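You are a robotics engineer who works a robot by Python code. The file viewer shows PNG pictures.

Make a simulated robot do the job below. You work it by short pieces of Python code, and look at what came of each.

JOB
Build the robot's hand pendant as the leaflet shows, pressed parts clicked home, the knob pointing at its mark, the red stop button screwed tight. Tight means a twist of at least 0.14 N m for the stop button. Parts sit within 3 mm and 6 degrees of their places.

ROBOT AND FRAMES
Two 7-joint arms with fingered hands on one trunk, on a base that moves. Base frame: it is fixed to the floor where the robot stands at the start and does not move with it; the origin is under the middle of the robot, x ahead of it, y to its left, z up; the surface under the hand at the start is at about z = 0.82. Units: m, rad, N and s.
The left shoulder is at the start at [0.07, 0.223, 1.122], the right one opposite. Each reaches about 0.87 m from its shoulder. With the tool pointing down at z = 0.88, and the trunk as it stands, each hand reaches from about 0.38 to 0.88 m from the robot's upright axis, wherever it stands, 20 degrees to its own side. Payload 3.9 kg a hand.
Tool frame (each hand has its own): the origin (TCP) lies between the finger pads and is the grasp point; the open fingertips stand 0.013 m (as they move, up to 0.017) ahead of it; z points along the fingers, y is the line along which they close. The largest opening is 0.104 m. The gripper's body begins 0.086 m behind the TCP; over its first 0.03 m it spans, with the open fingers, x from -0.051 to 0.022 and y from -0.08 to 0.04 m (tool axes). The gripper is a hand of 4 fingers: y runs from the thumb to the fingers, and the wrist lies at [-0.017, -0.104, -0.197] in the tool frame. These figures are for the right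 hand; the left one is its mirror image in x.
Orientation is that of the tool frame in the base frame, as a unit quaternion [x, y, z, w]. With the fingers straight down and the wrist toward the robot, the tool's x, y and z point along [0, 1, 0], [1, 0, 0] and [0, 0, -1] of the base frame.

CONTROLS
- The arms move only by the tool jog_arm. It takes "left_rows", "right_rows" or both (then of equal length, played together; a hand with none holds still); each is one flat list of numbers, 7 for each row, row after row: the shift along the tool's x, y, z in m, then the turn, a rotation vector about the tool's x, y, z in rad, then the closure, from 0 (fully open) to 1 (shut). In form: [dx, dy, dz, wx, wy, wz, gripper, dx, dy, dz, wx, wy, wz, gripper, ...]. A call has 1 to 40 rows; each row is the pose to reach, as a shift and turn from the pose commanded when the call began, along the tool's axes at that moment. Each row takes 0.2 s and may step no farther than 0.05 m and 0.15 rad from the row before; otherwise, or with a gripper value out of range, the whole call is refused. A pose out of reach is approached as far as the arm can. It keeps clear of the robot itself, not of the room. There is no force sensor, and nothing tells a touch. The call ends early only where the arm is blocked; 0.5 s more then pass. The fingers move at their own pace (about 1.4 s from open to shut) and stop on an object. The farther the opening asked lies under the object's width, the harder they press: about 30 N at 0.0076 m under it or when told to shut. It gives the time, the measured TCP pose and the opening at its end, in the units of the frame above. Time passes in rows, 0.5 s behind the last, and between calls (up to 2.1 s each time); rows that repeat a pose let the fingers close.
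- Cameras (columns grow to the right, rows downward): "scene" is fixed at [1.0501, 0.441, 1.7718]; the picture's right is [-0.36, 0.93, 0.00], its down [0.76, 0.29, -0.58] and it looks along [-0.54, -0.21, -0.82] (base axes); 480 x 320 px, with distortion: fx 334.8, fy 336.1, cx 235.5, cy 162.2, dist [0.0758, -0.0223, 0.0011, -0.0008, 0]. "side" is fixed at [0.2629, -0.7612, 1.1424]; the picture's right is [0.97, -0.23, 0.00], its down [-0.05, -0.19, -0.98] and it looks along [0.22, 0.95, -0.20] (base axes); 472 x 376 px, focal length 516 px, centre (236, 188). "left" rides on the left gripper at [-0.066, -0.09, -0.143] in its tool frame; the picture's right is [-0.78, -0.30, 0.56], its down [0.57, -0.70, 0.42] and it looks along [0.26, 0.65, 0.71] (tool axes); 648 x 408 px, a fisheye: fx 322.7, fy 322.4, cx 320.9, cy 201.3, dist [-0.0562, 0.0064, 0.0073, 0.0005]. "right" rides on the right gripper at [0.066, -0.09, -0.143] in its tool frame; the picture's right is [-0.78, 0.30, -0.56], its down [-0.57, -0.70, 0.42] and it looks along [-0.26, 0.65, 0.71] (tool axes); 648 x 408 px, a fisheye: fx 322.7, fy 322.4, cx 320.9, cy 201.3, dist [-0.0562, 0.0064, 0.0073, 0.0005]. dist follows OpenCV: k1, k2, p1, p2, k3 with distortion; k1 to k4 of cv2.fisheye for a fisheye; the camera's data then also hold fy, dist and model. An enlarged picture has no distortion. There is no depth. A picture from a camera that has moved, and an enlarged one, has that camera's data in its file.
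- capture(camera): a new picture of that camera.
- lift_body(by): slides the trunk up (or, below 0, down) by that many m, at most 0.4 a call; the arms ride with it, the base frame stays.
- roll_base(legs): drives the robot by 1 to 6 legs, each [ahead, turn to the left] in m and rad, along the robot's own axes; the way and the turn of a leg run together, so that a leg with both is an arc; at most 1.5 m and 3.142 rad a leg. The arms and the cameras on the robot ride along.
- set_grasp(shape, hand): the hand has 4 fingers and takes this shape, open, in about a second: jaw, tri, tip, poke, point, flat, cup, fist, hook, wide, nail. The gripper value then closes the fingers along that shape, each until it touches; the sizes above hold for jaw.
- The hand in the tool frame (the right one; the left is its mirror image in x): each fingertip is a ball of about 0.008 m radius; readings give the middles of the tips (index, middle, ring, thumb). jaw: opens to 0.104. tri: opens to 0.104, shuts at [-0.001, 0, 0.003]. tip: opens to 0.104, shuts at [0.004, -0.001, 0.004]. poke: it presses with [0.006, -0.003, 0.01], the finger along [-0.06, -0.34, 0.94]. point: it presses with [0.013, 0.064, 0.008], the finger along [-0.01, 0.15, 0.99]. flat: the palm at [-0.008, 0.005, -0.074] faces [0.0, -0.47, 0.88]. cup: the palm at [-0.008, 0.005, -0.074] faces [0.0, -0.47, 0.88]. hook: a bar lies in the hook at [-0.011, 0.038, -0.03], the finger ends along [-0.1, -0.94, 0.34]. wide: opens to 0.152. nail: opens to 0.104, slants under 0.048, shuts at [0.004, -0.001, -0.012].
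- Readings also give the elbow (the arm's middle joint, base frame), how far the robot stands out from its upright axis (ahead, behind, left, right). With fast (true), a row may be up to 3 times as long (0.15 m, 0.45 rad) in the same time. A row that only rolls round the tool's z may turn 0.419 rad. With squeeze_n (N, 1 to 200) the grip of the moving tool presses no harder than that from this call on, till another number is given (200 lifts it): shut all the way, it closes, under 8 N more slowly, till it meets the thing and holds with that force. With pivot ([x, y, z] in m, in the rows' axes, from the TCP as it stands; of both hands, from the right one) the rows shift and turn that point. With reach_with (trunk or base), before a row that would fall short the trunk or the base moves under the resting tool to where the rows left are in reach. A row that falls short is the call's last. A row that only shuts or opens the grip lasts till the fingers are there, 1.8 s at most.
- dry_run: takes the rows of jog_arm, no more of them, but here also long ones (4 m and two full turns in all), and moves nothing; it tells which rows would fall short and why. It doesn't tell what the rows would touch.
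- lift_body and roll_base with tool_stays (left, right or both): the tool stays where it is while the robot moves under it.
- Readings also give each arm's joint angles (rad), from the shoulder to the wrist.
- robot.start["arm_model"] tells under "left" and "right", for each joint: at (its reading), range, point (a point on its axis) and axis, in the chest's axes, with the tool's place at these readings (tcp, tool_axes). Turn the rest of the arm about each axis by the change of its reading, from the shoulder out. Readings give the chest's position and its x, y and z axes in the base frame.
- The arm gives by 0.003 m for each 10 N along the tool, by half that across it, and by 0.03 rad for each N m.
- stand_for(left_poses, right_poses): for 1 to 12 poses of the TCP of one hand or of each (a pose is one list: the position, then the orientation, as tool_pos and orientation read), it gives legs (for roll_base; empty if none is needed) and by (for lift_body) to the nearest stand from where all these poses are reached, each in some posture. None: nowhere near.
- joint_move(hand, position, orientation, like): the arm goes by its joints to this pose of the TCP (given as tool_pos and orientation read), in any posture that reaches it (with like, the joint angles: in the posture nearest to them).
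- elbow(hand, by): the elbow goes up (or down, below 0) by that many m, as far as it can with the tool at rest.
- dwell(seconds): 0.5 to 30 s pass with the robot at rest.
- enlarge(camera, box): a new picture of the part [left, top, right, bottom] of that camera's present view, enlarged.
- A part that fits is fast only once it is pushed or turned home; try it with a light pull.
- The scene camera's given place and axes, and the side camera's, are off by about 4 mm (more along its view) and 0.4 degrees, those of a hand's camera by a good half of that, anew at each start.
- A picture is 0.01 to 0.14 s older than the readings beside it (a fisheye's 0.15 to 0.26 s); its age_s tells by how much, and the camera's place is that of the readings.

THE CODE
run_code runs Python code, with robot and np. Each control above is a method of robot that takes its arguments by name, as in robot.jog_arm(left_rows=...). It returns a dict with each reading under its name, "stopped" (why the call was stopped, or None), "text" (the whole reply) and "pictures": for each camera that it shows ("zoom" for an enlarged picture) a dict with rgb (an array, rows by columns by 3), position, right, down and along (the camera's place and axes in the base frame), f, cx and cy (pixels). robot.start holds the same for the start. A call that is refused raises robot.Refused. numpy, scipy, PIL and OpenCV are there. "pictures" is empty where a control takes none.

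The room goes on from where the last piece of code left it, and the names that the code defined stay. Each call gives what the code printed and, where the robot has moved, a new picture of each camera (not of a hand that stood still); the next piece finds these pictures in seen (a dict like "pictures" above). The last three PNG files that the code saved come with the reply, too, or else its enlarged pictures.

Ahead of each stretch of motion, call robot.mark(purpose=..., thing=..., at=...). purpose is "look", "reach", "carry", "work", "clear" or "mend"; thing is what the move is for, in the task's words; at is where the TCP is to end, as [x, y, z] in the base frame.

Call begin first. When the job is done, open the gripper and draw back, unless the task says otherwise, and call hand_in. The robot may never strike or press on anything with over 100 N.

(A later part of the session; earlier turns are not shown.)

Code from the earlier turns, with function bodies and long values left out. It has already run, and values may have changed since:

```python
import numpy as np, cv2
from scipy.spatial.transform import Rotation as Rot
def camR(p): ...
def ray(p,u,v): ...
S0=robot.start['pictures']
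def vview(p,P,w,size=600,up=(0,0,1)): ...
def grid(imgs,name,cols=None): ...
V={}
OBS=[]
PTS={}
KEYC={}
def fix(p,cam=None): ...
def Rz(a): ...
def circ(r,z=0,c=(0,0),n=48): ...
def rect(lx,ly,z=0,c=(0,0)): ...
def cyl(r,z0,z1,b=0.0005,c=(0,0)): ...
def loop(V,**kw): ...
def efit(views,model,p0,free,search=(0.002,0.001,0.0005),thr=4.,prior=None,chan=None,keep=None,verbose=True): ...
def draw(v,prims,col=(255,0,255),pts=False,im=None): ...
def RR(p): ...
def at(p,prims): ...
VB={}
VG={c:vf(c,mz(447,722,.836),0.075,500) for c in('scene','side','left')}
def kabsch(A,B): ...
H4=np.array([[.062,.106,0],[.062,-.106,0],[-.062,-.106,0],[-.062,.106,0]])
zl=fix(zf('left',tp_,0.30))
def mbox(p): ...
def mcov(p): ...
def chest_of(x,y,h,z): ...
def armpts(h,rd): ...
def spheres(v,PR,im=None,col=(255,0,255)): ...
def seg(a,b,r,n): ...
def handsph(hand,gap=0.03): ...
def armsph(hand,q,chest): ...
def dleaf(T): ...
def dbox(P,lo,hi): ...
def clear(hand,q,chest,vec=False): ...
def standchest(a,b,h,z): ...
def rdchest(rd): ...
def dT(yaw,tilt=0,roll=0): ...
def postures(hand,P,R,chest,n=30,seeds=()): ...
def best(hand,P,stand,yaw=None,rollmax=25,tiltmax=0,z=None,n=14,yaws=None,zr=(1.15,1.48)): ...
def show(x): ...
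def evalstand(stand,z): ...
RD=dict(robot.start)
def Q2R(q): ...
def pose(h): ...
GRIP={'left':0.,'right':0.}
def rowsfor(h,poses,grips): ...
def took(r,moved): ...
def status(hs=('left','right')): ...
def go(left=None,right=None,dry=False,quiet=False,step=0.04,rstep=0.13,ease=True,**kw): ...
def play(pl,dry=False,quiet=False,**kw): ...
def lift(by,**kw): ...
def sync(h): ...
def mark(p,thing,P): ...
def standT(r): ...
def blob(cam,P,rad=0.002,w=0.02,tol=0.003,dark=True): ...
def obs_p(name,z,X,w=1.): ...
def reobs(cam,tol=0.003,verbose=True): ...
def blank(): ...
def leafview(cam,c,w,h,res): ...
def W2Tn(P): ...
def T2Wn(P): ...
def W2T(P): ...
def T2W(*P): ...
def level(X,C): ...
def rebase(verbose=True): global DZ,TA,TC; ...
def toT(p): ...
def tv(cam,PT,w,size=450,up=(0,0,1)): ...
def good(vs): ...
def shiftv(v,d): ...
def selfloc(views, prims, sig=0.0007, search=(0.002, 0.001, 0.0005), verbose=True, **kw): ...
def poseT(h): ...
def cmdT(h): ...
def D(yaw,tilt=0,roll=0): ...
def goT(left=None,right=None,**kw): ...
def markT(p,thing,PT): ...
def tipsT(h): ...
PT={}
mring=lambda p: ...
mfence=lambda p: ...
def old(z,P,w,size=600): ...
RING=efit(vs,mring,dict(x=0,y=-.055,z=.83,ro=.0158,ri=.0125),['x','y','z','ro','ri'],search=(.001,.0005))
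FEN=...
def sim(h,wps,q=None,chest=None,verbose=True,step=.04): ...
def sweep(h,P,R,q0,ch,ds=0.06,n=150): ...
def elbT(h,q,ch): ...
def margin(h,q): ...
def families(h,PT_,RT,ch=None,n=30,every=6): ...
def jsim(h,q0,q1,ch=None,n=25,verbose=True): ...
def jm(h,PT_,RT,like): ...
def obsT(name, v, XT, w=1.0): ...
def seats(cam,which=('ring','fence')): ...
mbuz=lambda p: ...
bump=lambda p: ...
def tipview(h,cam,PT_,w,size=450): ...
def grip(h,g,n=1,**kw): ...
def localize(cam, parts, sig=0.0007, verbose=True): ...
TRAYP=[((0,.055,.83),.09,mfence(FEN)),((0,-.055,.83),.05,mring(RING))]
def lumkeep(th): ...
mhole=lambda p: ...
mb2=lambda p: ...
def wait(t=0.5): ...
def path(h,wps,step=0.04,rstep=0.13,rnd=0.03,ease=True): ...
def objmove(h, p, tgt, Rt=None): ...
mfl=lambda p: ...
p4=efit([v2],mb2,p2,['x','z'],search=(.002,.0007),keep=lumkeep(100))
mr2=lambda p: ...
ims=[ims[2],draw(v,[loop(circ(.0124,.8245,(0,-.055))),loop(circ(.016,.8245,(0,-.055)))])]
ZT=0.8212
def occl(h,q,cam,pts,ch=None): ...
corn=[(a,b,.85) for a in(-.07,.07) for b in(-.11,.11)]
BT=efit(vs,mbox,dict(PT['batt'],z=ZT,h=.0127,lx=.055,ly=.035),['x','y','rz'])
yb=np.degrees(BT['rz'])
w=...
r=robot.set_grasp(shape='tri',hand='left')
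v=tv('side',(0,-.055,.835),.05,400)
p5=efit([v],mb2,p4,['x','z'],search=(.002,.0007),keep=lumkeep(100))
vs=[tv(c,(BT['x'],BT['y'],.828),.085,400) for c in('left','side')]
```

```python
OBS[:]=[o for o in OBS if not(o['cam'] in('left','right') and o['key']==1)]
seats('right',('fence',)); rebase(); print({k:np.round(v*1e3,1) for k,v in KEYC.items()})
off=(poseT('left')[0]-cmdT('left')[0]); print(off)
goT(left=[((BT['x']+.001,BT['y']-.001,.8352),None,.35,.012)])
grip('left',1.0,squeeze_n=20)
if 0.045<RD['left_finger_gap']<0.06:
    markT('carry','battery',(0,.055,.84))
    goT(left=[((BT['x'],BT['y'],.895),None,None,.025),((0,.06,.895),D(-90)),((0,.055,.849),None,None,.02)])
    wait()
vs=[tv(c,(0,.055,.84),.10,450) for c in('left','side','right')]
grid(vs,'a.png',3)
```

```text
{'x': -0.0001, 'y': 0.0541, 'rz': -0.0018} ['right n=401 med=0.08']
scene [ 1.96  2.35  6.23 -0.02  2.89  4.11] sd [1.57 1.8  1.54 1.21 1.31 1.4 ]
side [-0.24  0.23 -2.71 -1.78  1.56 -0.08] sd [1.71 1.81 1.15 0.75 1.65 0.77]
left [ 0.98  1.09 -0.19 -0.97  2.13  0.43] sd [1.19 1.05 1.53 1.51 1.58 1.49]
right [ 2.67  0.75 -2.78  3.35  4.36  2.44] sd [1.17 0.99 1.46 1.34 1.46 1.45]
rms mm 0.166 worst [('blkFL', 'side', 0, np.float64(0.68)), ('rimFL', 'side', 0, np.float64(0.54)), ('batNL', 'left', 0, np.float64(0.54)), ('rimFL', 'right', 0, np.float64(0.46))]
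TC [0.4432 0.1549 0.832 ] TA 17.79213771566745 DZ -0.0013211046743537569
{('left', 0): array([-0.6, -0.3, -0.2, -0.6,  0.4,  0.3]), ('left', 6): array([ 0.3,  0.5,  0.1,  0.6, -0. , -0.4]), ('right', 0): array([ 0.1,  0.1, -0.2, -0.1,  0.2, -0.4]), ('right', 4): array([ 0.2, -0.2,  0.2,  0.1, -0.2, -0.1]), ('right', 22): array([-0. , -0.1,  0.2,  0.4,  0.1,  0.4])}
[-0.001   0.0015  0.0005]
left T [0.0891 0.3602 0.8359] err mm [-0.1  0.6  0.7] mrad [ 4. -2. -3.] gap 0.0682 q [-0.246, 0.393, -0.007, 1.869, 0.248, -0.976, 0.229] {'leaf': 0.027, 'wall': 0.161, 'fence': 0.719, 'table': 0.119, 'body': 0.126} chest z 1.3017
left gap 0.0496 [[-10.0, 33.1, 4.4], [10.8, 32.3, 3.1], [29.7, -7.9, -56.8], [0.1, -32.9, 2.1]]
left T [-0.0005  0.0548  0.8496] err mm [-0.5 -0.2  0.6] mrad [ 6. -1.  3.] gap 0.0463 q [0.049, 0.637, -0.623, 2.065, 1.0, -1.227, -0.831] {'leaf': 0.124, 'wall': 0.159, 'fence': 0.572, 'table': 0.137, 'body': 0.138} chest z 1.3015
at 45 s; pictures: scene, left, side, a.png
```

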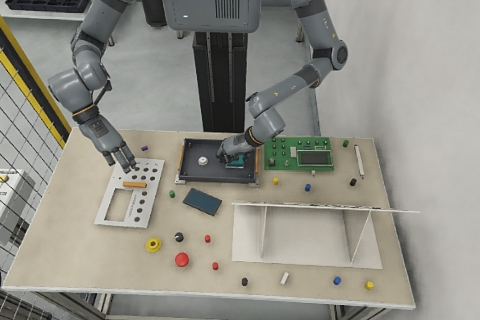

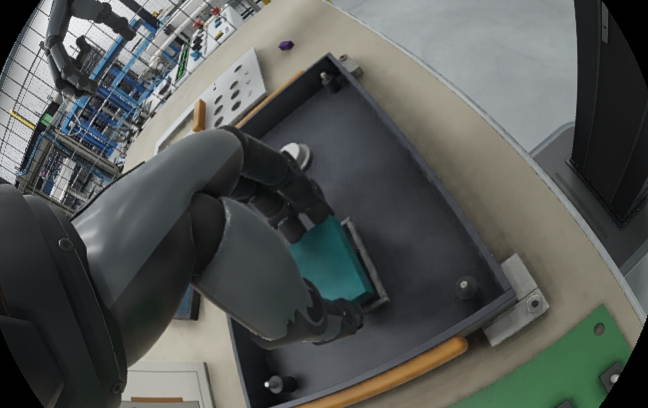

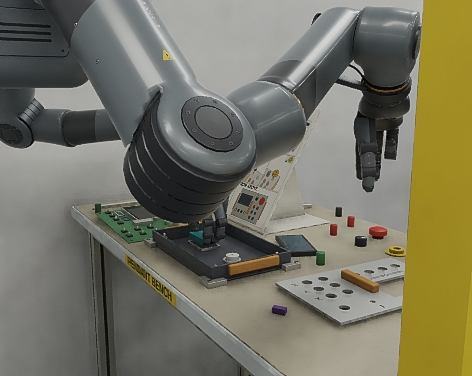

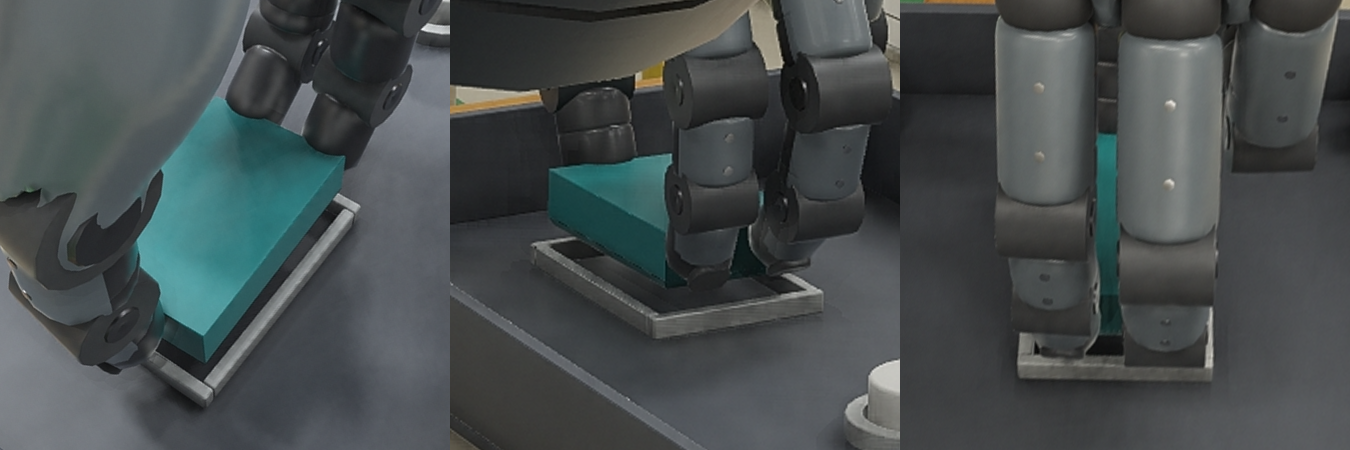

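```python
def colkeep(test,dist=4,out=None):
    def k(v,y,S,P):
        n=v['rgb'].shape[0]-1
        x=(y-S[:,4:6]*dist).astype(int).clip(0,n); ok=test(v['rgb'][x[:,1],x[:,0]].astype(float))
        if out is not None:
            x=(y+S[:,4:6]*dist).astype(int).clip(0,n); ok&=out(v['rgb'][x[:,1],x[:,0]].astype(float))
        return ok
    return k
teal=lambda c:(c[:,1]>1.4*c[:,0]+3)&(c[:,2]>1.3*c[:,0]+3)
def pinprims(names=('FL','FR','NL','NR')):
    out=[]
    for n in names:
        c=({'F':.062,'N':-.062}[n[0]],{'L':.106,'R':-.106}[n[1]])
        out.append(((c[0],c[1],.838),.035,[loop(circ(.0015,.8474,c,16),pol=1),loop(circ(.0058,.8393,c,32))]))
    return out
reobs('left'); rebase(False); print({k:np.round(v*1e3,1) for k,v in KEYC.items()})
d=localize('left',TRAYP[:1]); print(d*1e3)
vl=shiftv(tv('left',(0,.055,.84),.09,520),d); vs_=tv('side',(0,.055,.84),.09,520)
p=dict(BT,x=0.001,y=.055,z=.835,rz=-np.pi/2,rx=0,ry=0)
p=efit([vl,vs_],mbox,p,['x','y','z','rz','rx','ry'],search=(.003,.0015,.0007),keep=colkeep(teal))
grid([draw(v,mbox(p)+mfence(FEN),pts=True) for v in(vl,vs_)],'a.png')
```

```text
left 10 {'scNL': [1.6, 2.2], 'scNR': [1.6, -0.5]}
{('left', 0): array([-0.8,  0.2,  0.2, -0.4,  0.1,  0.4]), ('left', 6): array([ 0.3,  0.3,  0.4,  0.5, -0.1, -0.4]), ('left', 10): array([-0.3, -0.5, -0.7,  0.4,  0.3, -0.1]), ('right', 0): array([ 0.3,  0.5, -0.2,  0.2,  0.2, -0.4]), ('right', 4): array([ 0.3, -0.2,  0.2,  0.1, -0.3, -0.2]), ('right', 22): array([ 0.1, -0.4,  0.2,  0.3, -0.1,  0.4])}
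{'x': -0.0, 'y': 0.0, 'z': 0.0001} ['left n=216 med=0.04']
[ 0.0196 -0.0079 -0.1392]
{'x': 0.0001, 'y': 0.0553, 'z': 0.8349, 'rz': -1.5377, 'rx': 0.0055, 'ry': 0.023} ['left n=261 med=0.07', 'side n=172 med=0.10']
at 45 s; pictures: a.png
```

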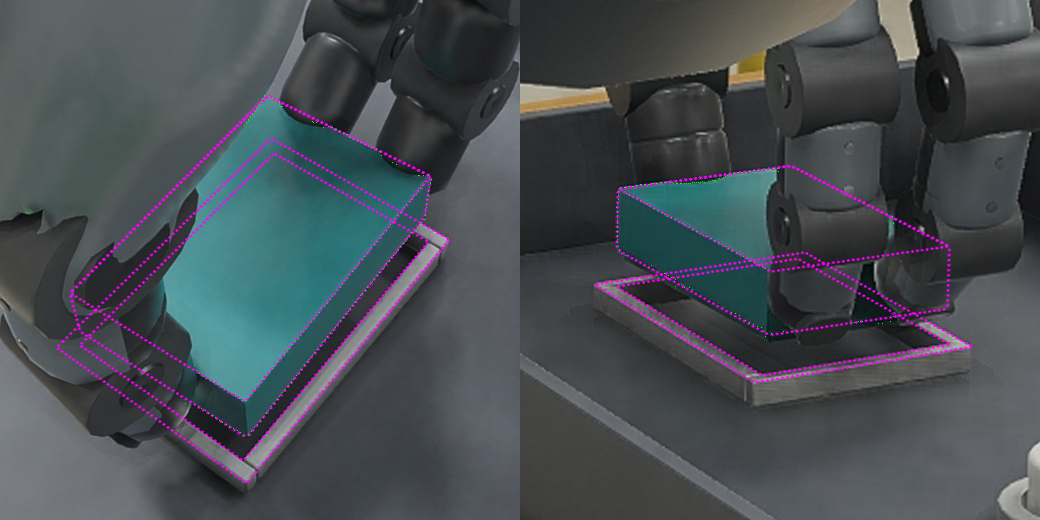

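```python
P1,R1=objmove('left',p,(0,.055,.8325),Rz(-np.pi/2)); P2,_=objmove('left',p,(0,.055,.8272),Rz(-np.pi/2))
goT(left=[(P1,R1,None,.003),(P2,None,None,.003)])
grip('left',0.40)
v=tv('side',(0,.055,.835),.09,520)
p2=efit([v],mbox,dict(p,x=0,y=.055,z=.8255,rz=-np.pi/2,rx=0,ry=0),['x','z','rz'],search=(.002,.0007),keep=colkeep(teal))
grid([draw(v,mbox(p2)),tv('left',(0,.055,.835),.09,520)],'a.png')
```

```text
left T [-0.0026  0.0554  0.8421] err mm [-0.9  0.8  0.6] mrad [ 2. -1. -0.] gap 0.0464 q [0.049, 0.642, -0.632, 2.049, 1.012, -1.206, -0.888] {'leaf': 0.126, 'wall': 0.159, 'fence': 0.571, 'table': 0.131, 'body': 0.139} chest z 1.3018
left gap 0.0622 [[-10.3, 38.9, 4.2], [11.3, 38.6, 3.7], [29.7, -6.9, -56.0], [-0.5, -40.0, 3.1]]
{'x': -0.0004, 'z': 0.8259, 'rz': -1.5804} ['side n=141 med=0.04']
at 47 s; pictures: scene, left, side, a.png
```

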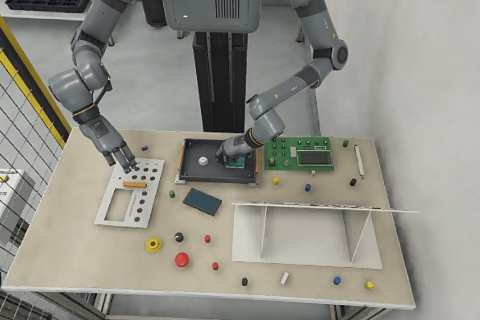

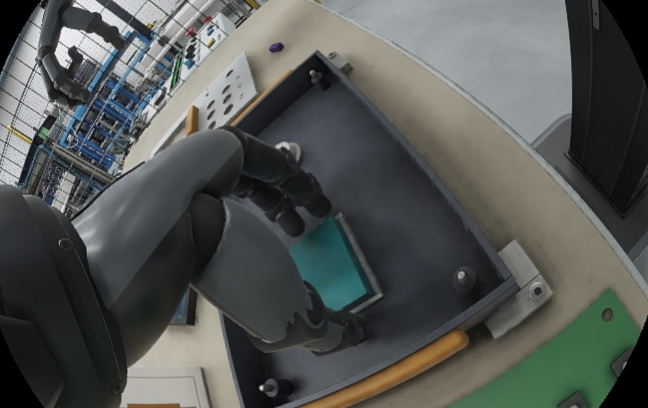

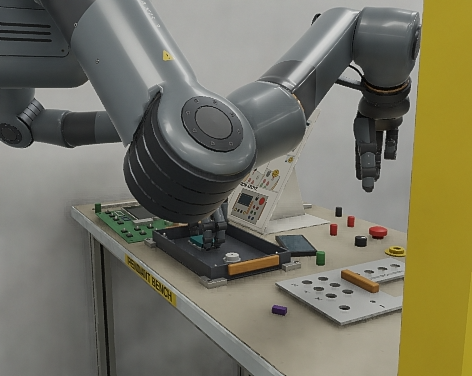

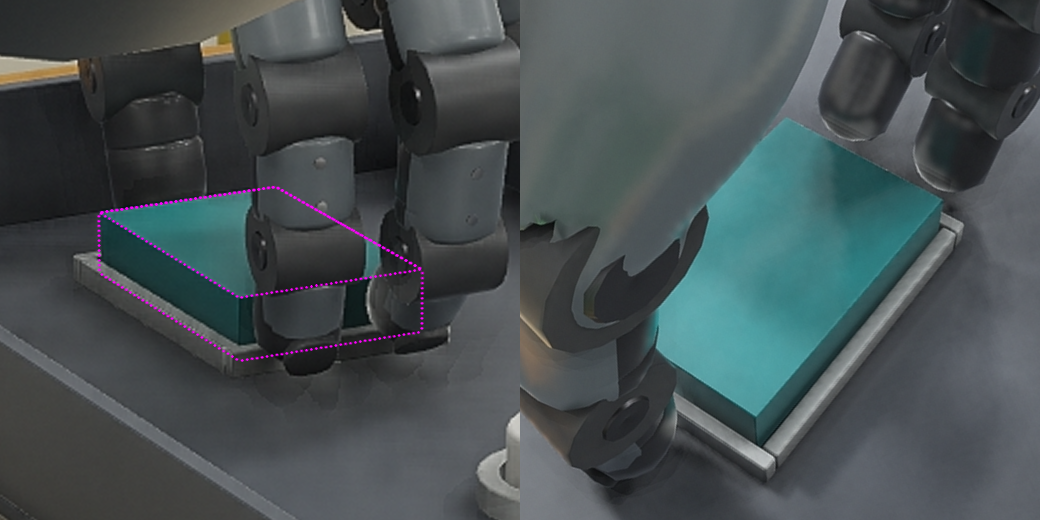

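```python
markT('work','battery',(0,.055,.84))
goT(left=[((-.001,.0545,.856),D(-90),.42,.012),((0,.0545,.857),None,1.0,.001)],quiet=True,ease=False)
grip('left',1.0)
goT(left=[((0,.0545,.850),None,None,.005),((0,.0545,.838),None,None,.004)])
goT(left=[((0,.0545,.858),None,None,.01)],quiet=True)
v=tv('side',(0,.055,.835),.09,520)
p3=efit([v],mbox,p2,['x','z','rz'],search=(.002,.0007),keep=colkeep(teal))
grid([draw(v,mbox(p3))],'a.png')
```

```text
left gap 0.0 [[-6.9, 3.7, 3.8], [10.7, 1.3, 2.6], [30.3, -7.3, -62.4], [1.4, -3.5, 1.7]]
left T [-0.0005  0.0535  0.8509] err mm [-0.5 -1.  12.9] mrad [-3. -8.  0.] gap 0.0 q [0.059, 0.637, -0.628, 2.056, 1.007, -1.216, -0.84] {'leaf': 0.128, 'wall': 0.161, 'fence': 0.569, 'table': 0.14, 'body': 0.139} chest z 1.3036
{'x': -0.0001, 'z': 0.8258, 'rz': -1.5861} ['side n=261 med=0.06']
at 54 s; pictures: scene, left, side, a.png
```

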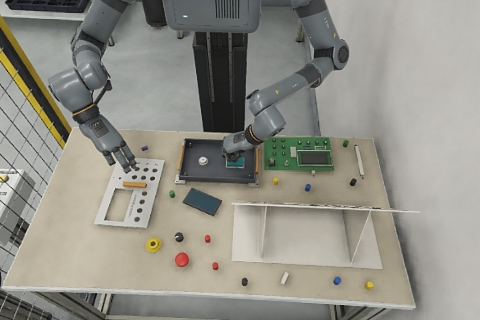

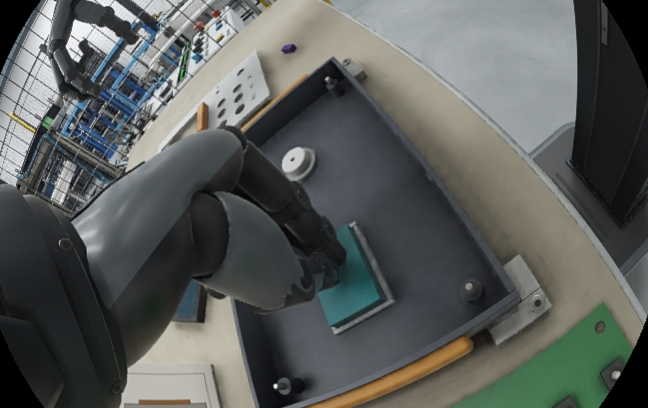

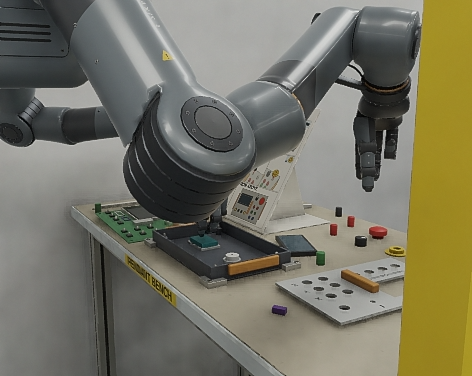

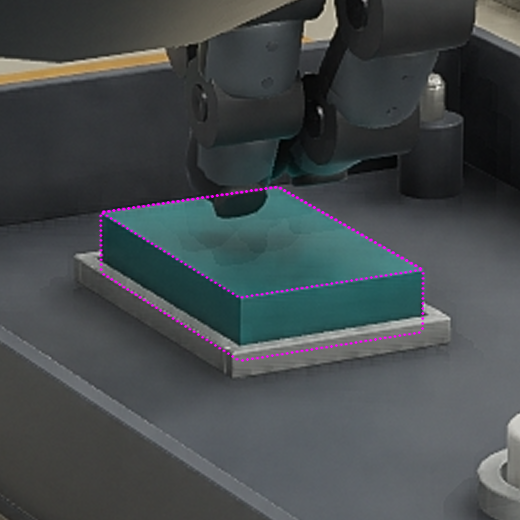

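```python
grip('left',0.40)
goT(left=[((-.001,.0545,.843),None,None,.008)],quiet=True)
grip('left',1.0,squeeze_n=3)
goT(left=[((-.001,.0545,.8462),None,None,.002)])
v=tv('side',(0,.055,.835),.09,520)
grid([draw(v,mbox(p3))],'a.png')
```

```text
left gap 0.0609 [[-9.9, 38.9, 4.4], [10.9, 38.9, 3.3], [30.3, -7.8, -54.4], [0.3, -40.1, 2.4]]
left gap 0.051 [[-9.7, 31.7, 3.9], [10.8, 33.9, 3.5], [29.8, -5.8, -58.0], [-0.2, -35.7, 2.7]]
left T [-0.0012  0.0547  0.8467] err mm [-0.2  0.2  0.5] mrad [ 1. -4. -2.] gap 0.051 q [0.054, 0.642, -0.634, 2.058, 1.004, -1.211, -0.838] {'leaf': 0.126, 'wall': 0.159, 'fence': 0.57, 'table': 0.136, 'body': 0.138} chest z 1.3025
at 58 s; pictures: scene, left, side, a.png
```

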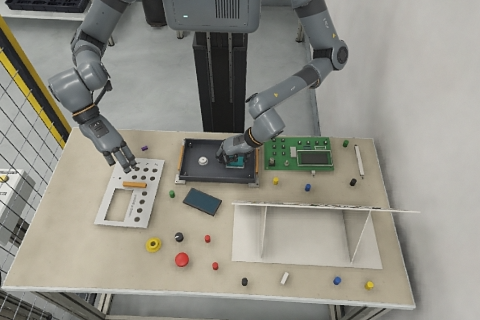

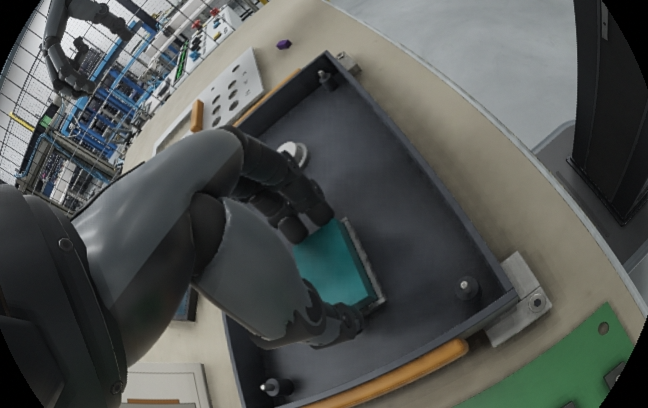

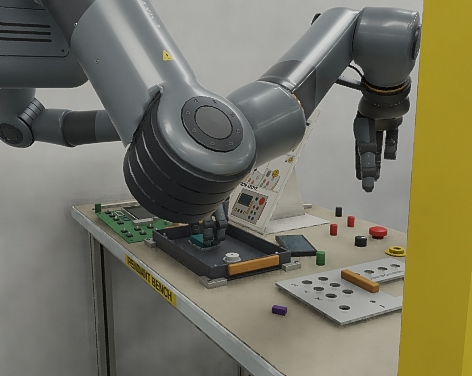

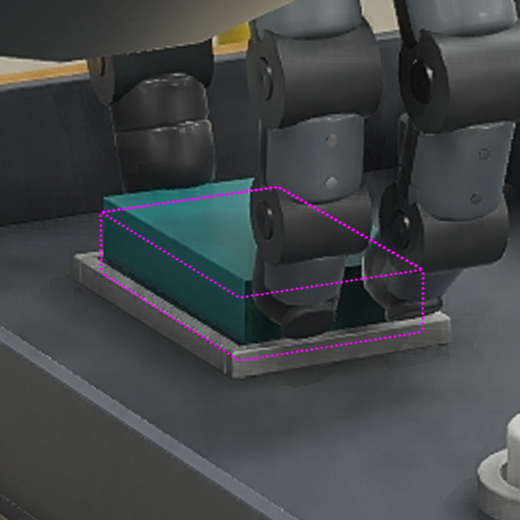

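```python
def oldv(z,P,w,size=600):
    z=dict(z); z.setdefault('key',0); z.setdefault('Rc',camR(z)); return toT(dict(vview(fix(z),T2W(P),w,size),cam=z['cam']))
Hs=[W2T(PTS['pcbh'+n]) for n in('FL','FR','NR','NL')]; Rp,tpT=kabsch(H4,Hs); rv=Rot.from_matrix(Rp).as_euler('zxy')
PB=dict(x=tpT[0],y=tpT[1],z=tpT[2],rz=rv[0],rx=rv[1],ry=rv[2],fa=.024,fb=.055,fx=.0635,fy=.1155,ft=.0022,hf=.007,hb=.009,pa=.024,pb=.055,px=.044,py=.09,hp=.002,hs=.003)
def pcbprims(p):
    return [loop(rect(.142,.232,0))]+[loop(circ(.0032,0,h[:2],20)) for h in H4]+[loop(rect(p['fx'],p['fy'],p['hf'],(p['fa'],p['fb'])),pol=1),loop(rect(p['fx']-2*p['ft'],p['fy']-2*p['ft'],p['hf'],(p['fa'],p['fb'])),pol=-1),
      loop(rect(.0436,.0176,p['hb'],(0,-.015))),loop(rect(p['px'],p['py'],p['hp'],(p['pa'],p['pb']))),
      loop(rect(.0148,.0368,p['hs'],(-.022,.08)),pol=1),loop(rect(.0108,.0328,p['hs'],(-.022,.08)),pol=-1),loop(rect(.0148,.0248,p['hs'],(-.022,.035)))]
mpcb=lambda p: at(p,pcbprims(p))
C=tpT+[.01,.055,0]
zl_T=toT(dict(vview(zl,T2W(C),.16,800),cam='left'))
vs=[tv('scene',C,.15,800),oldv(VG['side']['raw'],tpT+[.01,.02,0],.11,700),oldv(VB['FL','side']['raw'],W2T(PTS['pcbhFL']),.05,400),oldv(VG['left']['raw'],tpT+[.0,0,0],.1,700),tv('right',C,.17,700)]
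PB=efit(vs,mpcb,PB,['x','y','z','rz','rx','fa','fb','fx','fy','ft','hf','hb','hp','px','py','hs'],search=(.0015,.001,.0006))
grid([draw(v,mpcb(PB))[:700,:700] for v in vs[:2]],'a.png')
```

```text
{'x': -0.0496, 'y': 0.271, 'z': 0.8288, 'rz': 0.0075, 'rx': 0.0497, 'fa': 0.0239, 'fb': 0.055, 'fx': 0.0627, 'fy': 0.1148, 'ft': 0.0019, 'hf': 0.0071, 'hb': 0.0092, 'hp': 0.0036, 'px': 0.0432, 'py': 0.0894, 'hs': 0.0025} ['scene n=1994 med=0.09', 'side n=1451 med=0.08', 'side n=361 med=0.06', 'left n=874 med=0.07', 'right n=534 med=0.45']
at 58 s; pictures: a.png
```

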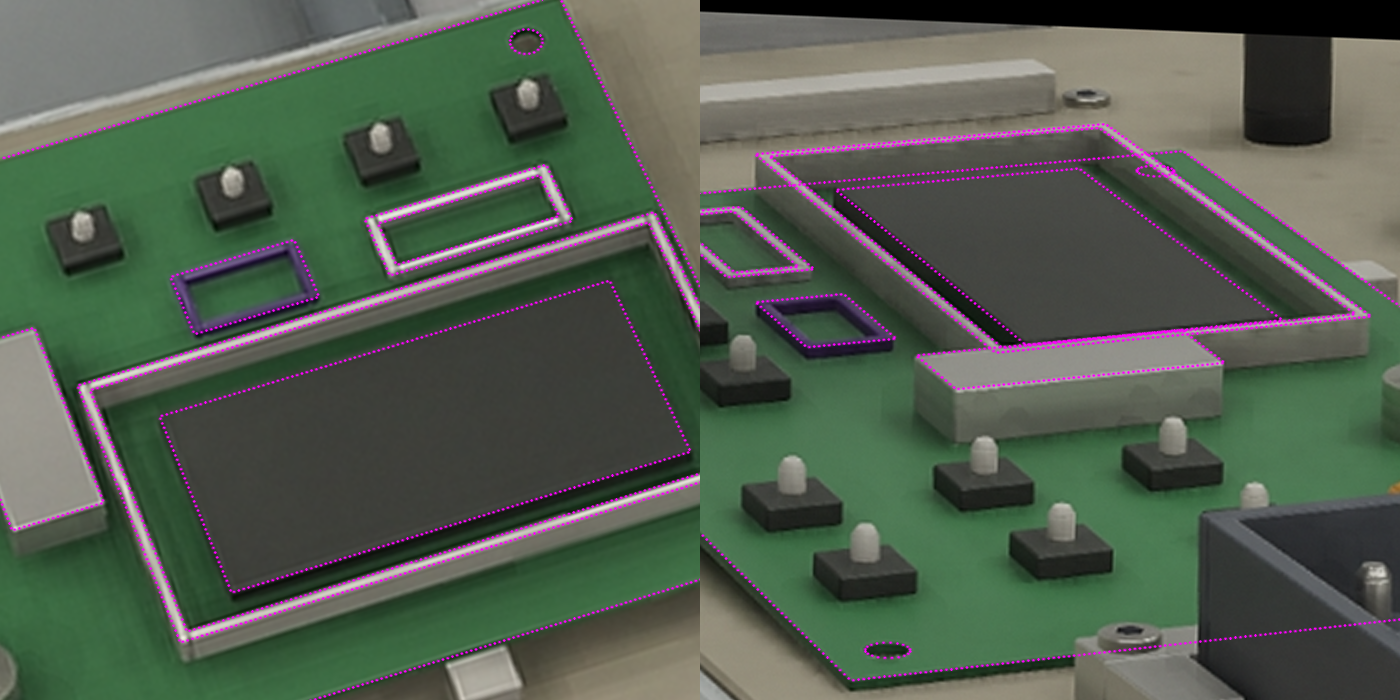

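```python
markT('carry','battery',(-.001,.0545,.843))
goT(left=[((-.001,.0545,.8425),None,None,.002)],quiet=True)
grip('left',0.38,squeeze_n=25)
def inframe(p,X): return RR(p)@np.array(X)+[p['x'],p['y'],p['z']]
G=inframe(PB,(.024,.0135,.0115)); Rg=RR(PB)@D(0); print(G)
w=[((-.001,.0545,.895),None,.35,.025),(G+[0,0,.06],Rg,.28),(G+[0,0,.025],None,.28,.02)]
q,m=sim('left',w)
markT('reach','circuit board',G)
goT(left=w); wait(); reobs('left')
v=tv('side',(0,.055,.835),.09,400); efit([v],mbox,p3,['x','z','rz'],search=(.002,.0007),keep=colkeep(teal))
vl=tv('left',inframe(PB,(.0,0,0)),.16,800)
PBl=efit([vl],mpcb,PB,['x','y','rz'],search=(.002,.001,.0006))
print(np.round((tipsT('left')-[PBl['x'],PBl['y'],PBl['z']])@RR(PBl)*1e3,1))
grid([draw(vl,mpcb(PBl))],'a.png')
```

```text
left gap 0.0652 [[-9.8, 39.5, 3.8], [10.3, 40.3, 3.9], [28.8, -7.1, -54.6], [0.1, -41.0, 2.8]]
[-0.0256  0.2841  0.841 ]
sim left 18 rows err 0.0001 {'leaf': 0.126, 'wall': 0.137, 'fence': 0.572, 'table': 0.139, 'body': 0.101} [-0.63  0.34 -0.15  2.28  0.08 -0.98  0.19]
left T [-0.0259  0.285   0.8668] err mm [-0.3  0.9  0.8] mrad [ 4. -4.  2.] gap 0.0756 q [-0.637, 0.309, -0.141, 2.288, 0.066, -0.99, 0.166] {'leaf': 0.145, 'wall': 0.24, 'fence': 0.718, 'table': 0.151, 'body': 0.095} chest z 1.3026
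left 24 {'scFL': [-0.8, 0.4], 'scNL': [0.0, 0.4], 'r1F': [-0.8, -0.6], 'r2F': [-1.2, -2.2]}
{'x': 0.0, 'z': 0.8259, 'rz': -1.5754} ['side n=215 med=0.05']
{'x': -0.0498, 'y': 0.2706, 'rz': 0.0083} ['left n=1227 med=0.14']
[[ 69.1   5.3  33.8]
 [ 68.2  26.9  32.2]
 [ 16.6  46.1  90.7]
 [-22.1  15.6  34.8]]
at 64 s; pictures: scene, left, side, a.png
```

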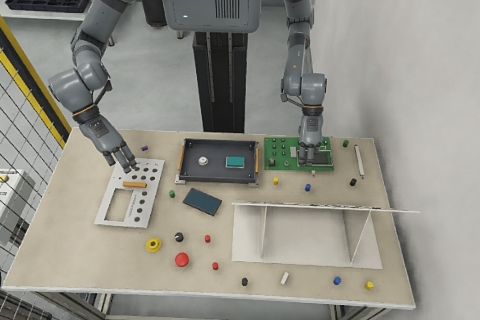

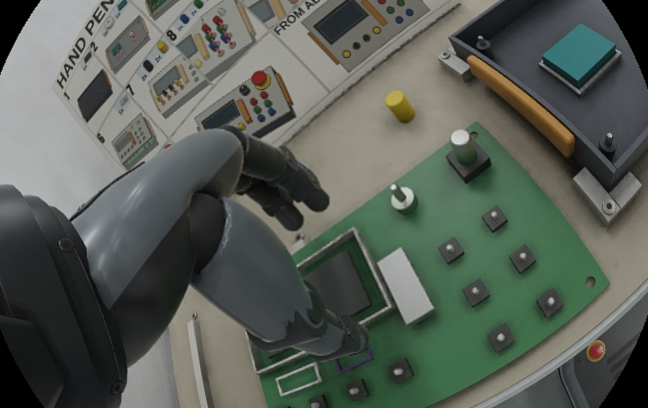

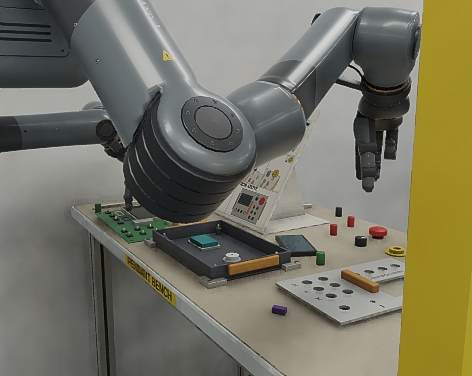

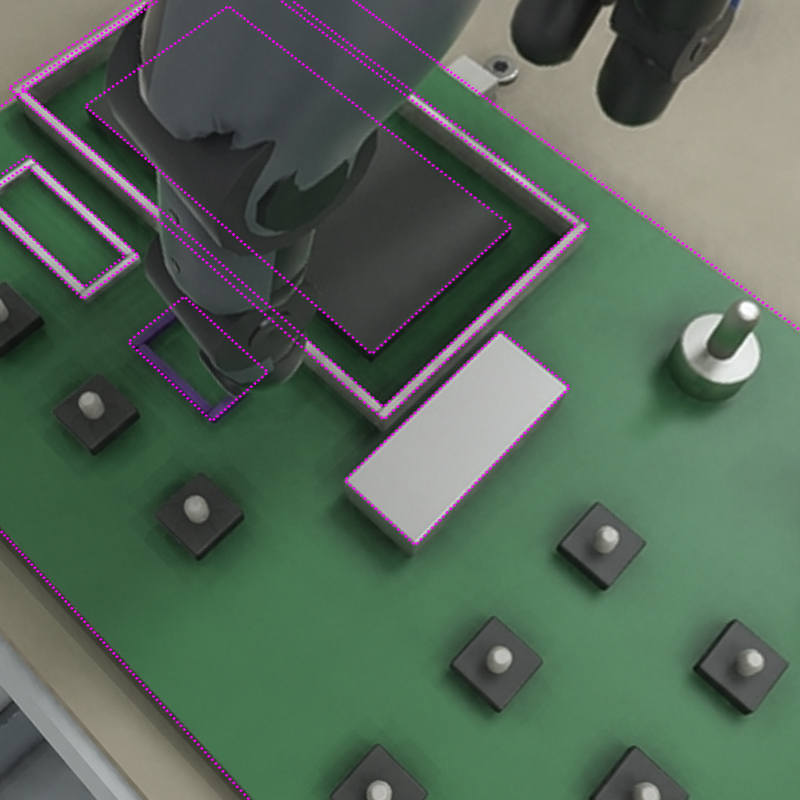

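```python
rebase(False)
G=inframe(PB,(.0245,.0112,.0105)); Rg=RR(PB)@D(0,-.8)
goT(left=[(G,Rg,.30,.01)])
grip('left',1.0,squeeze_n=25)
print(np.round((tipsT('left')-[PB['x'],PB['y'],PB['z']])@RR(PB)*1e3,1))
markT('carry','circuit board',(.0245,.011,.8515))
goT(left=[(G+[0,0,.016],D(0.4,-.8),None,.006)]); print(np.round(np.array(RD['left_fingertips'])*1e3,1).tolist())
vs=[tv('scene',inframe(PB,(0,0,.016)),.27,700),tv('side',inframe(PB,(-.03,-.0,.016)),.2,700)]
grid(vs,'a.png')
```

```text
left T [-0.0264  0.2808  0.8426] err mm [-1.3 -1.   2.8] mrad [ 3.  1. -1.] gap 0.0731 q [-0.637, 0.286, -0.157, 2.213, 0.042, -0.904, 0.162] {'leaf': 0.135, 'wall': 0.242, 'fence': 0.717, 'table': 0.126, 'body': 0.089} chest z 1.3026
left gap 0.0613 [[-10.0, 37.0, 4.3], [11.1, 36.7, 4.3], [30.3, -7.0, -53.6], [1.5, -42.2, 3.2]]
[[ 59.9   0.3   9.2]
 [ 59.6  21.4   9.3]
 [ 15.4  40.4  66.8]
 [-19.3  11.9   9.6]]
left T [-0.0258  0.2827  0.8574] err mm [-0.7  0.9  1.6] mrad [ 5. -2.  2.] gap 0.0174 q [-0.648, 0.316, -0.127, 2.26, 0.131, -0.929, 0.159] {'leaf': 0.141, 'wall': 0.232, 'fence': 0.718, 'table': 0.141, 'body': 0.096} chest z 1.3026
[[-7.7, 17.8, 4.2], [11.3, 18.1, 4.2], [30.3, -7.0, -53.6], [0.0, -15.5, 1.9]]
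at 69 s; pictures: scene, left, side, a.png
```

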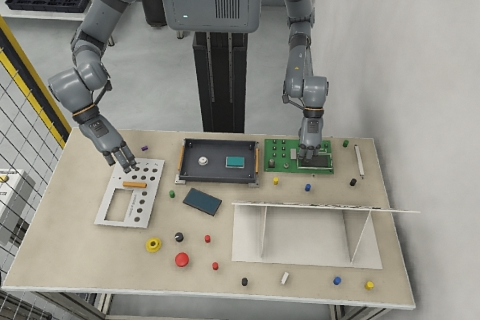

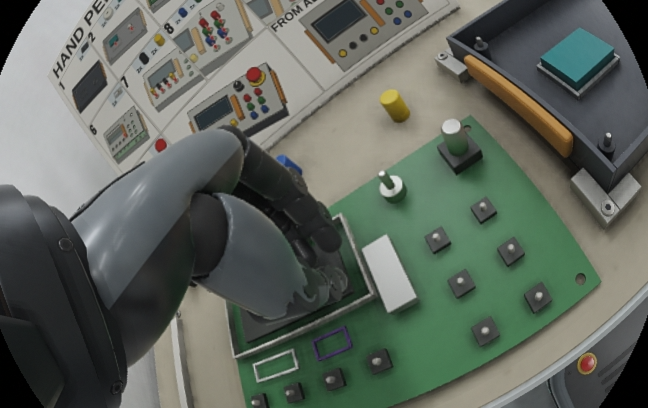

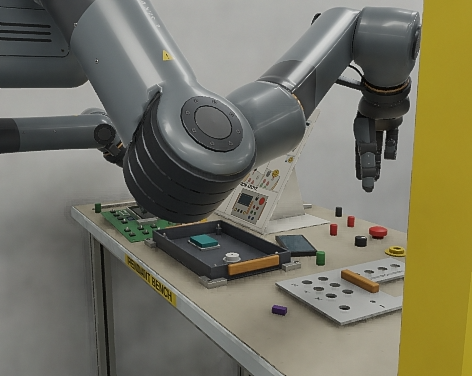

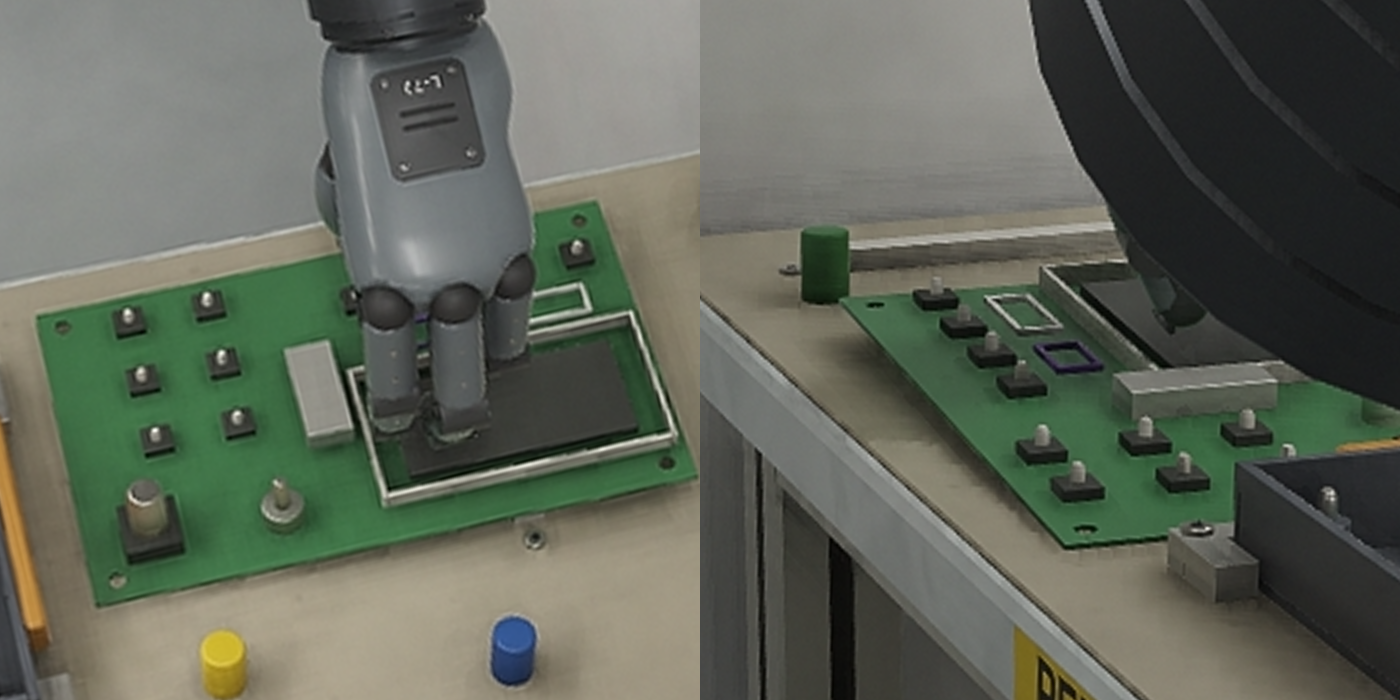

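```python
vs=[tv('scene',inframe(PB,(0,b,0)),.17,700) for b in(-.055,.055)]
PB2=efit(vs,mpcb,dict(PB,x=PB['x']-.003),['x','y','rz'],search=(.005,.003,.0015,.0007))
PB=PB2
G=inframe(PB,(0,-.0115,.013))
markT('mend','circuit board',G)
r=robot.set_grasp(shape='tip',hand='left'); took(r,('left',)); GRIP['left']=0; print(RD['left_fingertips'])
Rg=RR(PB)@D(0,-.5)
goT(left=[(inframe(PB,(0,-.0115+.004,.031)),Rg,.47,.008)]); wait()
vl=tv('left',inframe(PB,(.0,-.01,0)),.12,600)
PBl=efit([vl],mpcb,PB,['x','y','rz'],search=(.002,.001,.0006))
def tipsin(h,p): return np.round((tipsT(h)-[p['x'],p['y'],p['z']])@RR(p)*1e3,1)
print(RD['left_fingertips']); print(tipsin('left',PBl))
grid([draw(vl,mpcb(PBl)),tv('scene',cmdT('left')[0],.14,600)],'a.png')
```

```text
{'x': -0.0563, 'y': 0.2713, 'rz': -0.0264} ['scene n=423 med=0.19', 'scene n=654 med=0.14']
[[-0.0122, 0.0542, 0.0044], [0.0111, -0.0048, -0.0432], [0.0303, -0.007, -0.0536], [0.0003, -0.0576, 0.0025]]
left T [-0.0583  0.2625  0.8594] err mm [-1.8  0.2 -0. ] mrad [-1. -3. -4.] gap 0.0567 q [-0.761, 0.29, -0.204, 2.332, 0.014, -0.899, 0.143] {'leaf': 0.171, 'wall': 0.258, 'fence': 0.717, 'table': 0.147, 'body': 0.084} chest z 1.3026
{'x': -0.0567, 'y': 0.2708, 'rz': -0.0199} ['left n=231 med=0.09']
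[[-0.0099, 0.0342, 0.0038], [0.0107, -0.0042, -0.0466], [0.0303, -0.007, -0.0536], [-0.0008, -0.0362, 0.0025]]
[[ 32.7 -16.9  27.5]
 [ -6.1   4.1  77.5]
 [ -8.7  23.8  84.4]
 [-37.6  -7.1  28. ]]
at 72 s; pictures: scene, left, side, a.png
```

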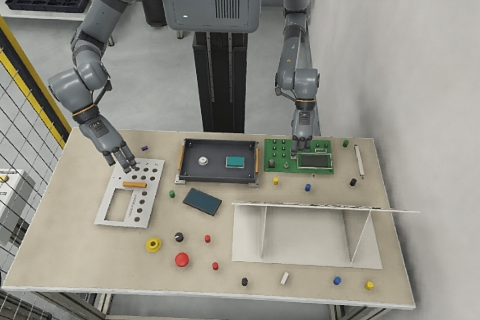

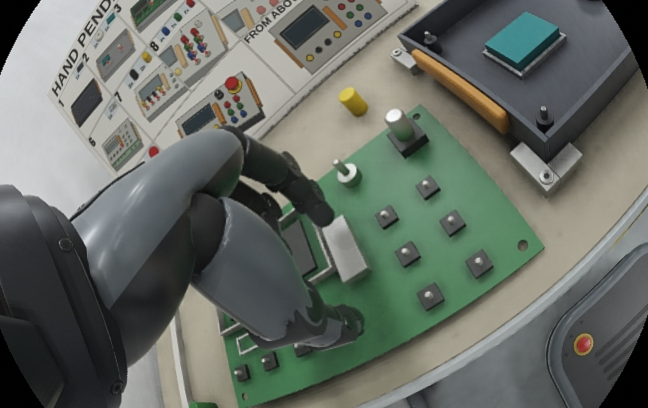

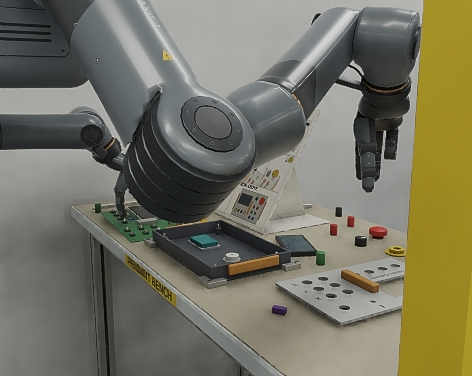

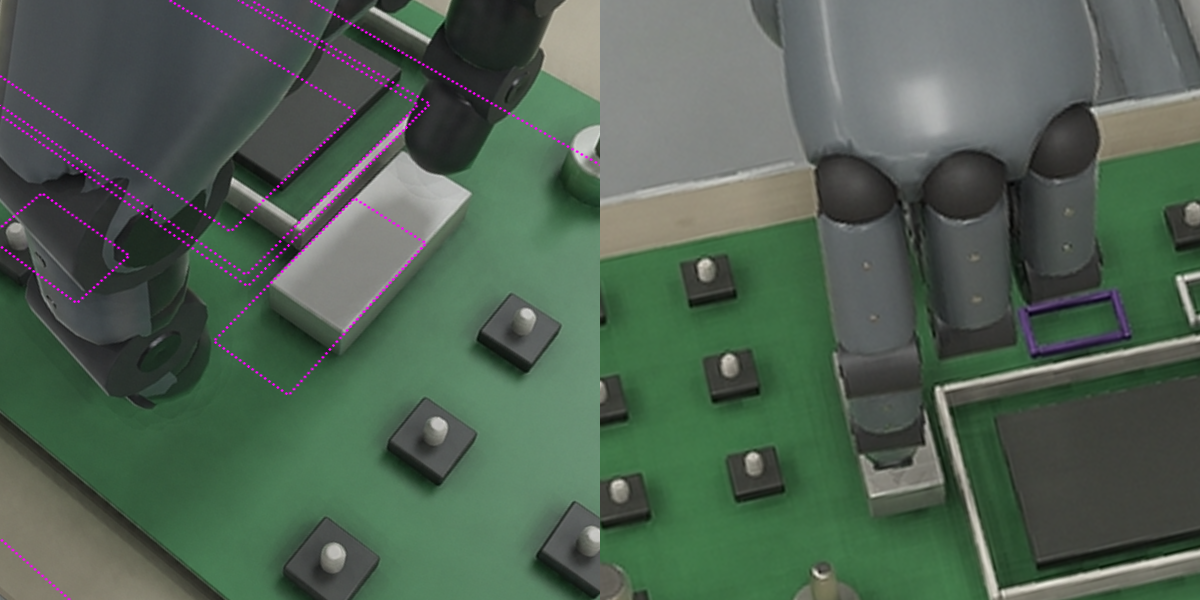

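```python
def onplane(v,uv,p,z=0):
    o,d=ray(v,*uv); n=RR(p)[:,2]; P0=inframe(p,(0,0,z)); return o+d*((P0-o)@n)/(d@n)
Q=np.array([onplane(vl,uv,PB,.009) for uv in[(403,152),(472,197),(343,330),(272,282)]]); c=Q.mean(0); e=Q[0]+Q[1]-Q[2]-Q[3]
PB.update(rz=np.arctan2(e[1],e[0])); dd=c-inframe(PB,(0,-.015,.009)); PB.update(x=PB['x']+dd[0],y=PB['y']+dd[1])
vs=[tv('scene',inframe(PB,(0,b,0)),.17,700) for b in(-.055,.055)]
PB=efit(vs,mpcb,PB,['x','y','rz'],search=(.002,.001,.0006))
PBl=efit([vl],mpcb,PB,['x','y','rz'],search=(.002,.001,.0006))
print(tipsin('left',PBl))
grid([draw(vl,mpcb(PBl)),draw(vs[0],mpcb(PB))[50:650,50:650]],'a.png')
```

```text
{'x': -0.0402, 'y': 0.2709, 'rz': -0.0266} ['scene n=791 med=0.12', 'scene n=1594 med=0.11']
{'x': -0.0398, 'y': 0.2705, 'rz': -0.0256} ['left n=455 med=0.11']
[[ 15.8 -16.8  27.5]
 [-23.    4.   77.4]
 [-25.8  23.6  84.4]
 [-54.5  -7.4  28. ]]
at 72 s; pictures: a.png
```

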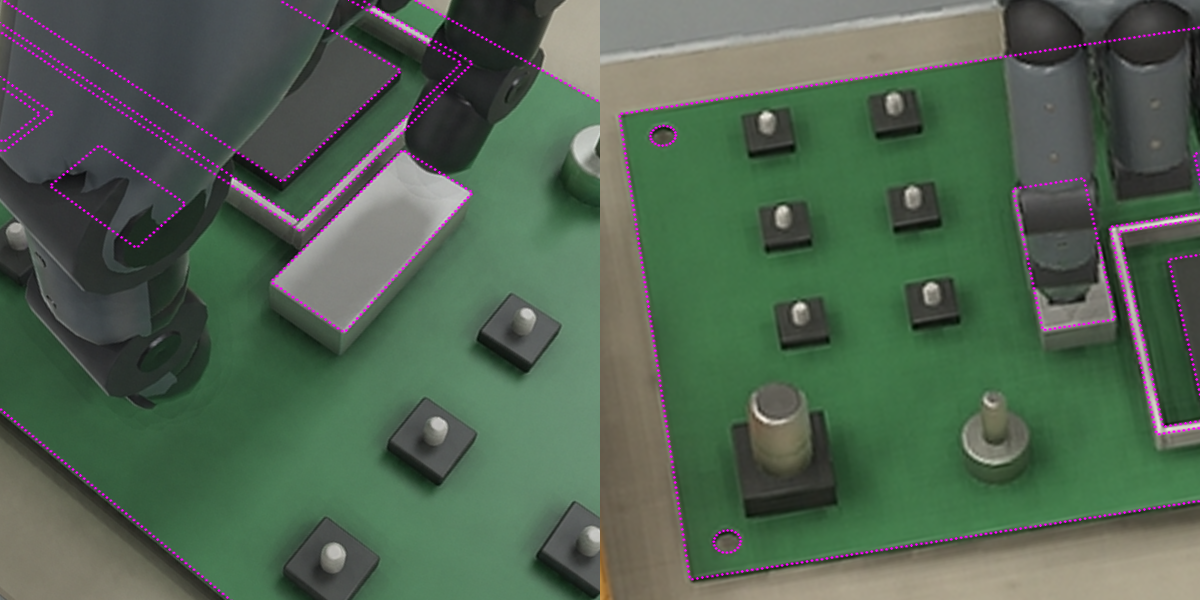

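```python
def tipgeo(h,w):
    # index and thumb middles in the tool frame when a thing of width w is pinched
    s=1 if h=='right' else -1; half=w/2+.0058
    I=np.array([s*(.0066+max(half-.008,0)*.115),half-.0003,.0038]); T_=np.array([-s*.0002,-half-.0003,.0026])
    return I,T_
def pinchpose(h,C,heading,w,Rs=np.eye(3),roll=0.):
    # TCP pose that puts the middle of the two tips at C, thumb-to-index line along heading (deg), level in frame Rs
    I,T_=tipgeo(h,w); e=I-T_; skew=np.degrees(np.arctan2(e[0],e[1])); tl=-np.degrees(np.arctan2(e[2],e[1]))
    R=D(heading-skew,np.clip(tl,-1.5,1.5))
    if roll: R=Rot.from_rotvec(np.radians(roll)*np.array([np.cos(np.radians(heading)),np.sin(np.radians(heading)),0])).as_matrix()@R
    R=Rs@R
    return np.array(C)-R@((I+T_)/2),R
G,Rg=pinchpose('left',inframe(PB,(.0015,-.012,.0088)),0,.044,RR(PB)); print(G)
goT(left=[(G+[0,0,.014],Rg,.47,.008),(G,None,None,.005)]); print(tipsin('left',PB))
grip('left',1.0,squeeze_n=25); print(tipsin('left',PB))
vl=tv('left',inframe(PB,(.0,-.012,0.005)),.09,600); grid([vl,tv('scene',inframe(PB,(.0,-.012,0.005)),.09,600)],'a.png')
```

```text
[-0.0393  0.2626  0.8404]
left T [-0.0423  0.2626  0.8414] err mm [-3. -0.  1.] mrad [-0.  4. -0.] gap 0.0552 q [-0.703, 0.225, -0.241, 2.227, -0.178, -0.881, 0.354] {'leaf': 0.149, 'wall': 0.264, 'fence': 0.717, 'table': 0.119, 'body': 0.068} chest z 1.3028
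[[ 33.4 -12.    9.8]
 [ -7.1   2.   58.9]
 [-14.7  20.9  66.5]
 [-38.1 -12.9   9.2]]
left gap 0.0377 [[-9.5, 23.5, 4.8], [11.3, -3.1, -48.0], [29.9, -6.9, -55.5], [1.6, -28.8, 3.1]]
[[ 23.  -13.2   8.6]
 [ -7.4   2.7  61. ]
 [-14.4  20.4  68.5]
 [-30.4 -10.9   9.5]]
at 75 s; pictures: scene, left, side, a.png
```

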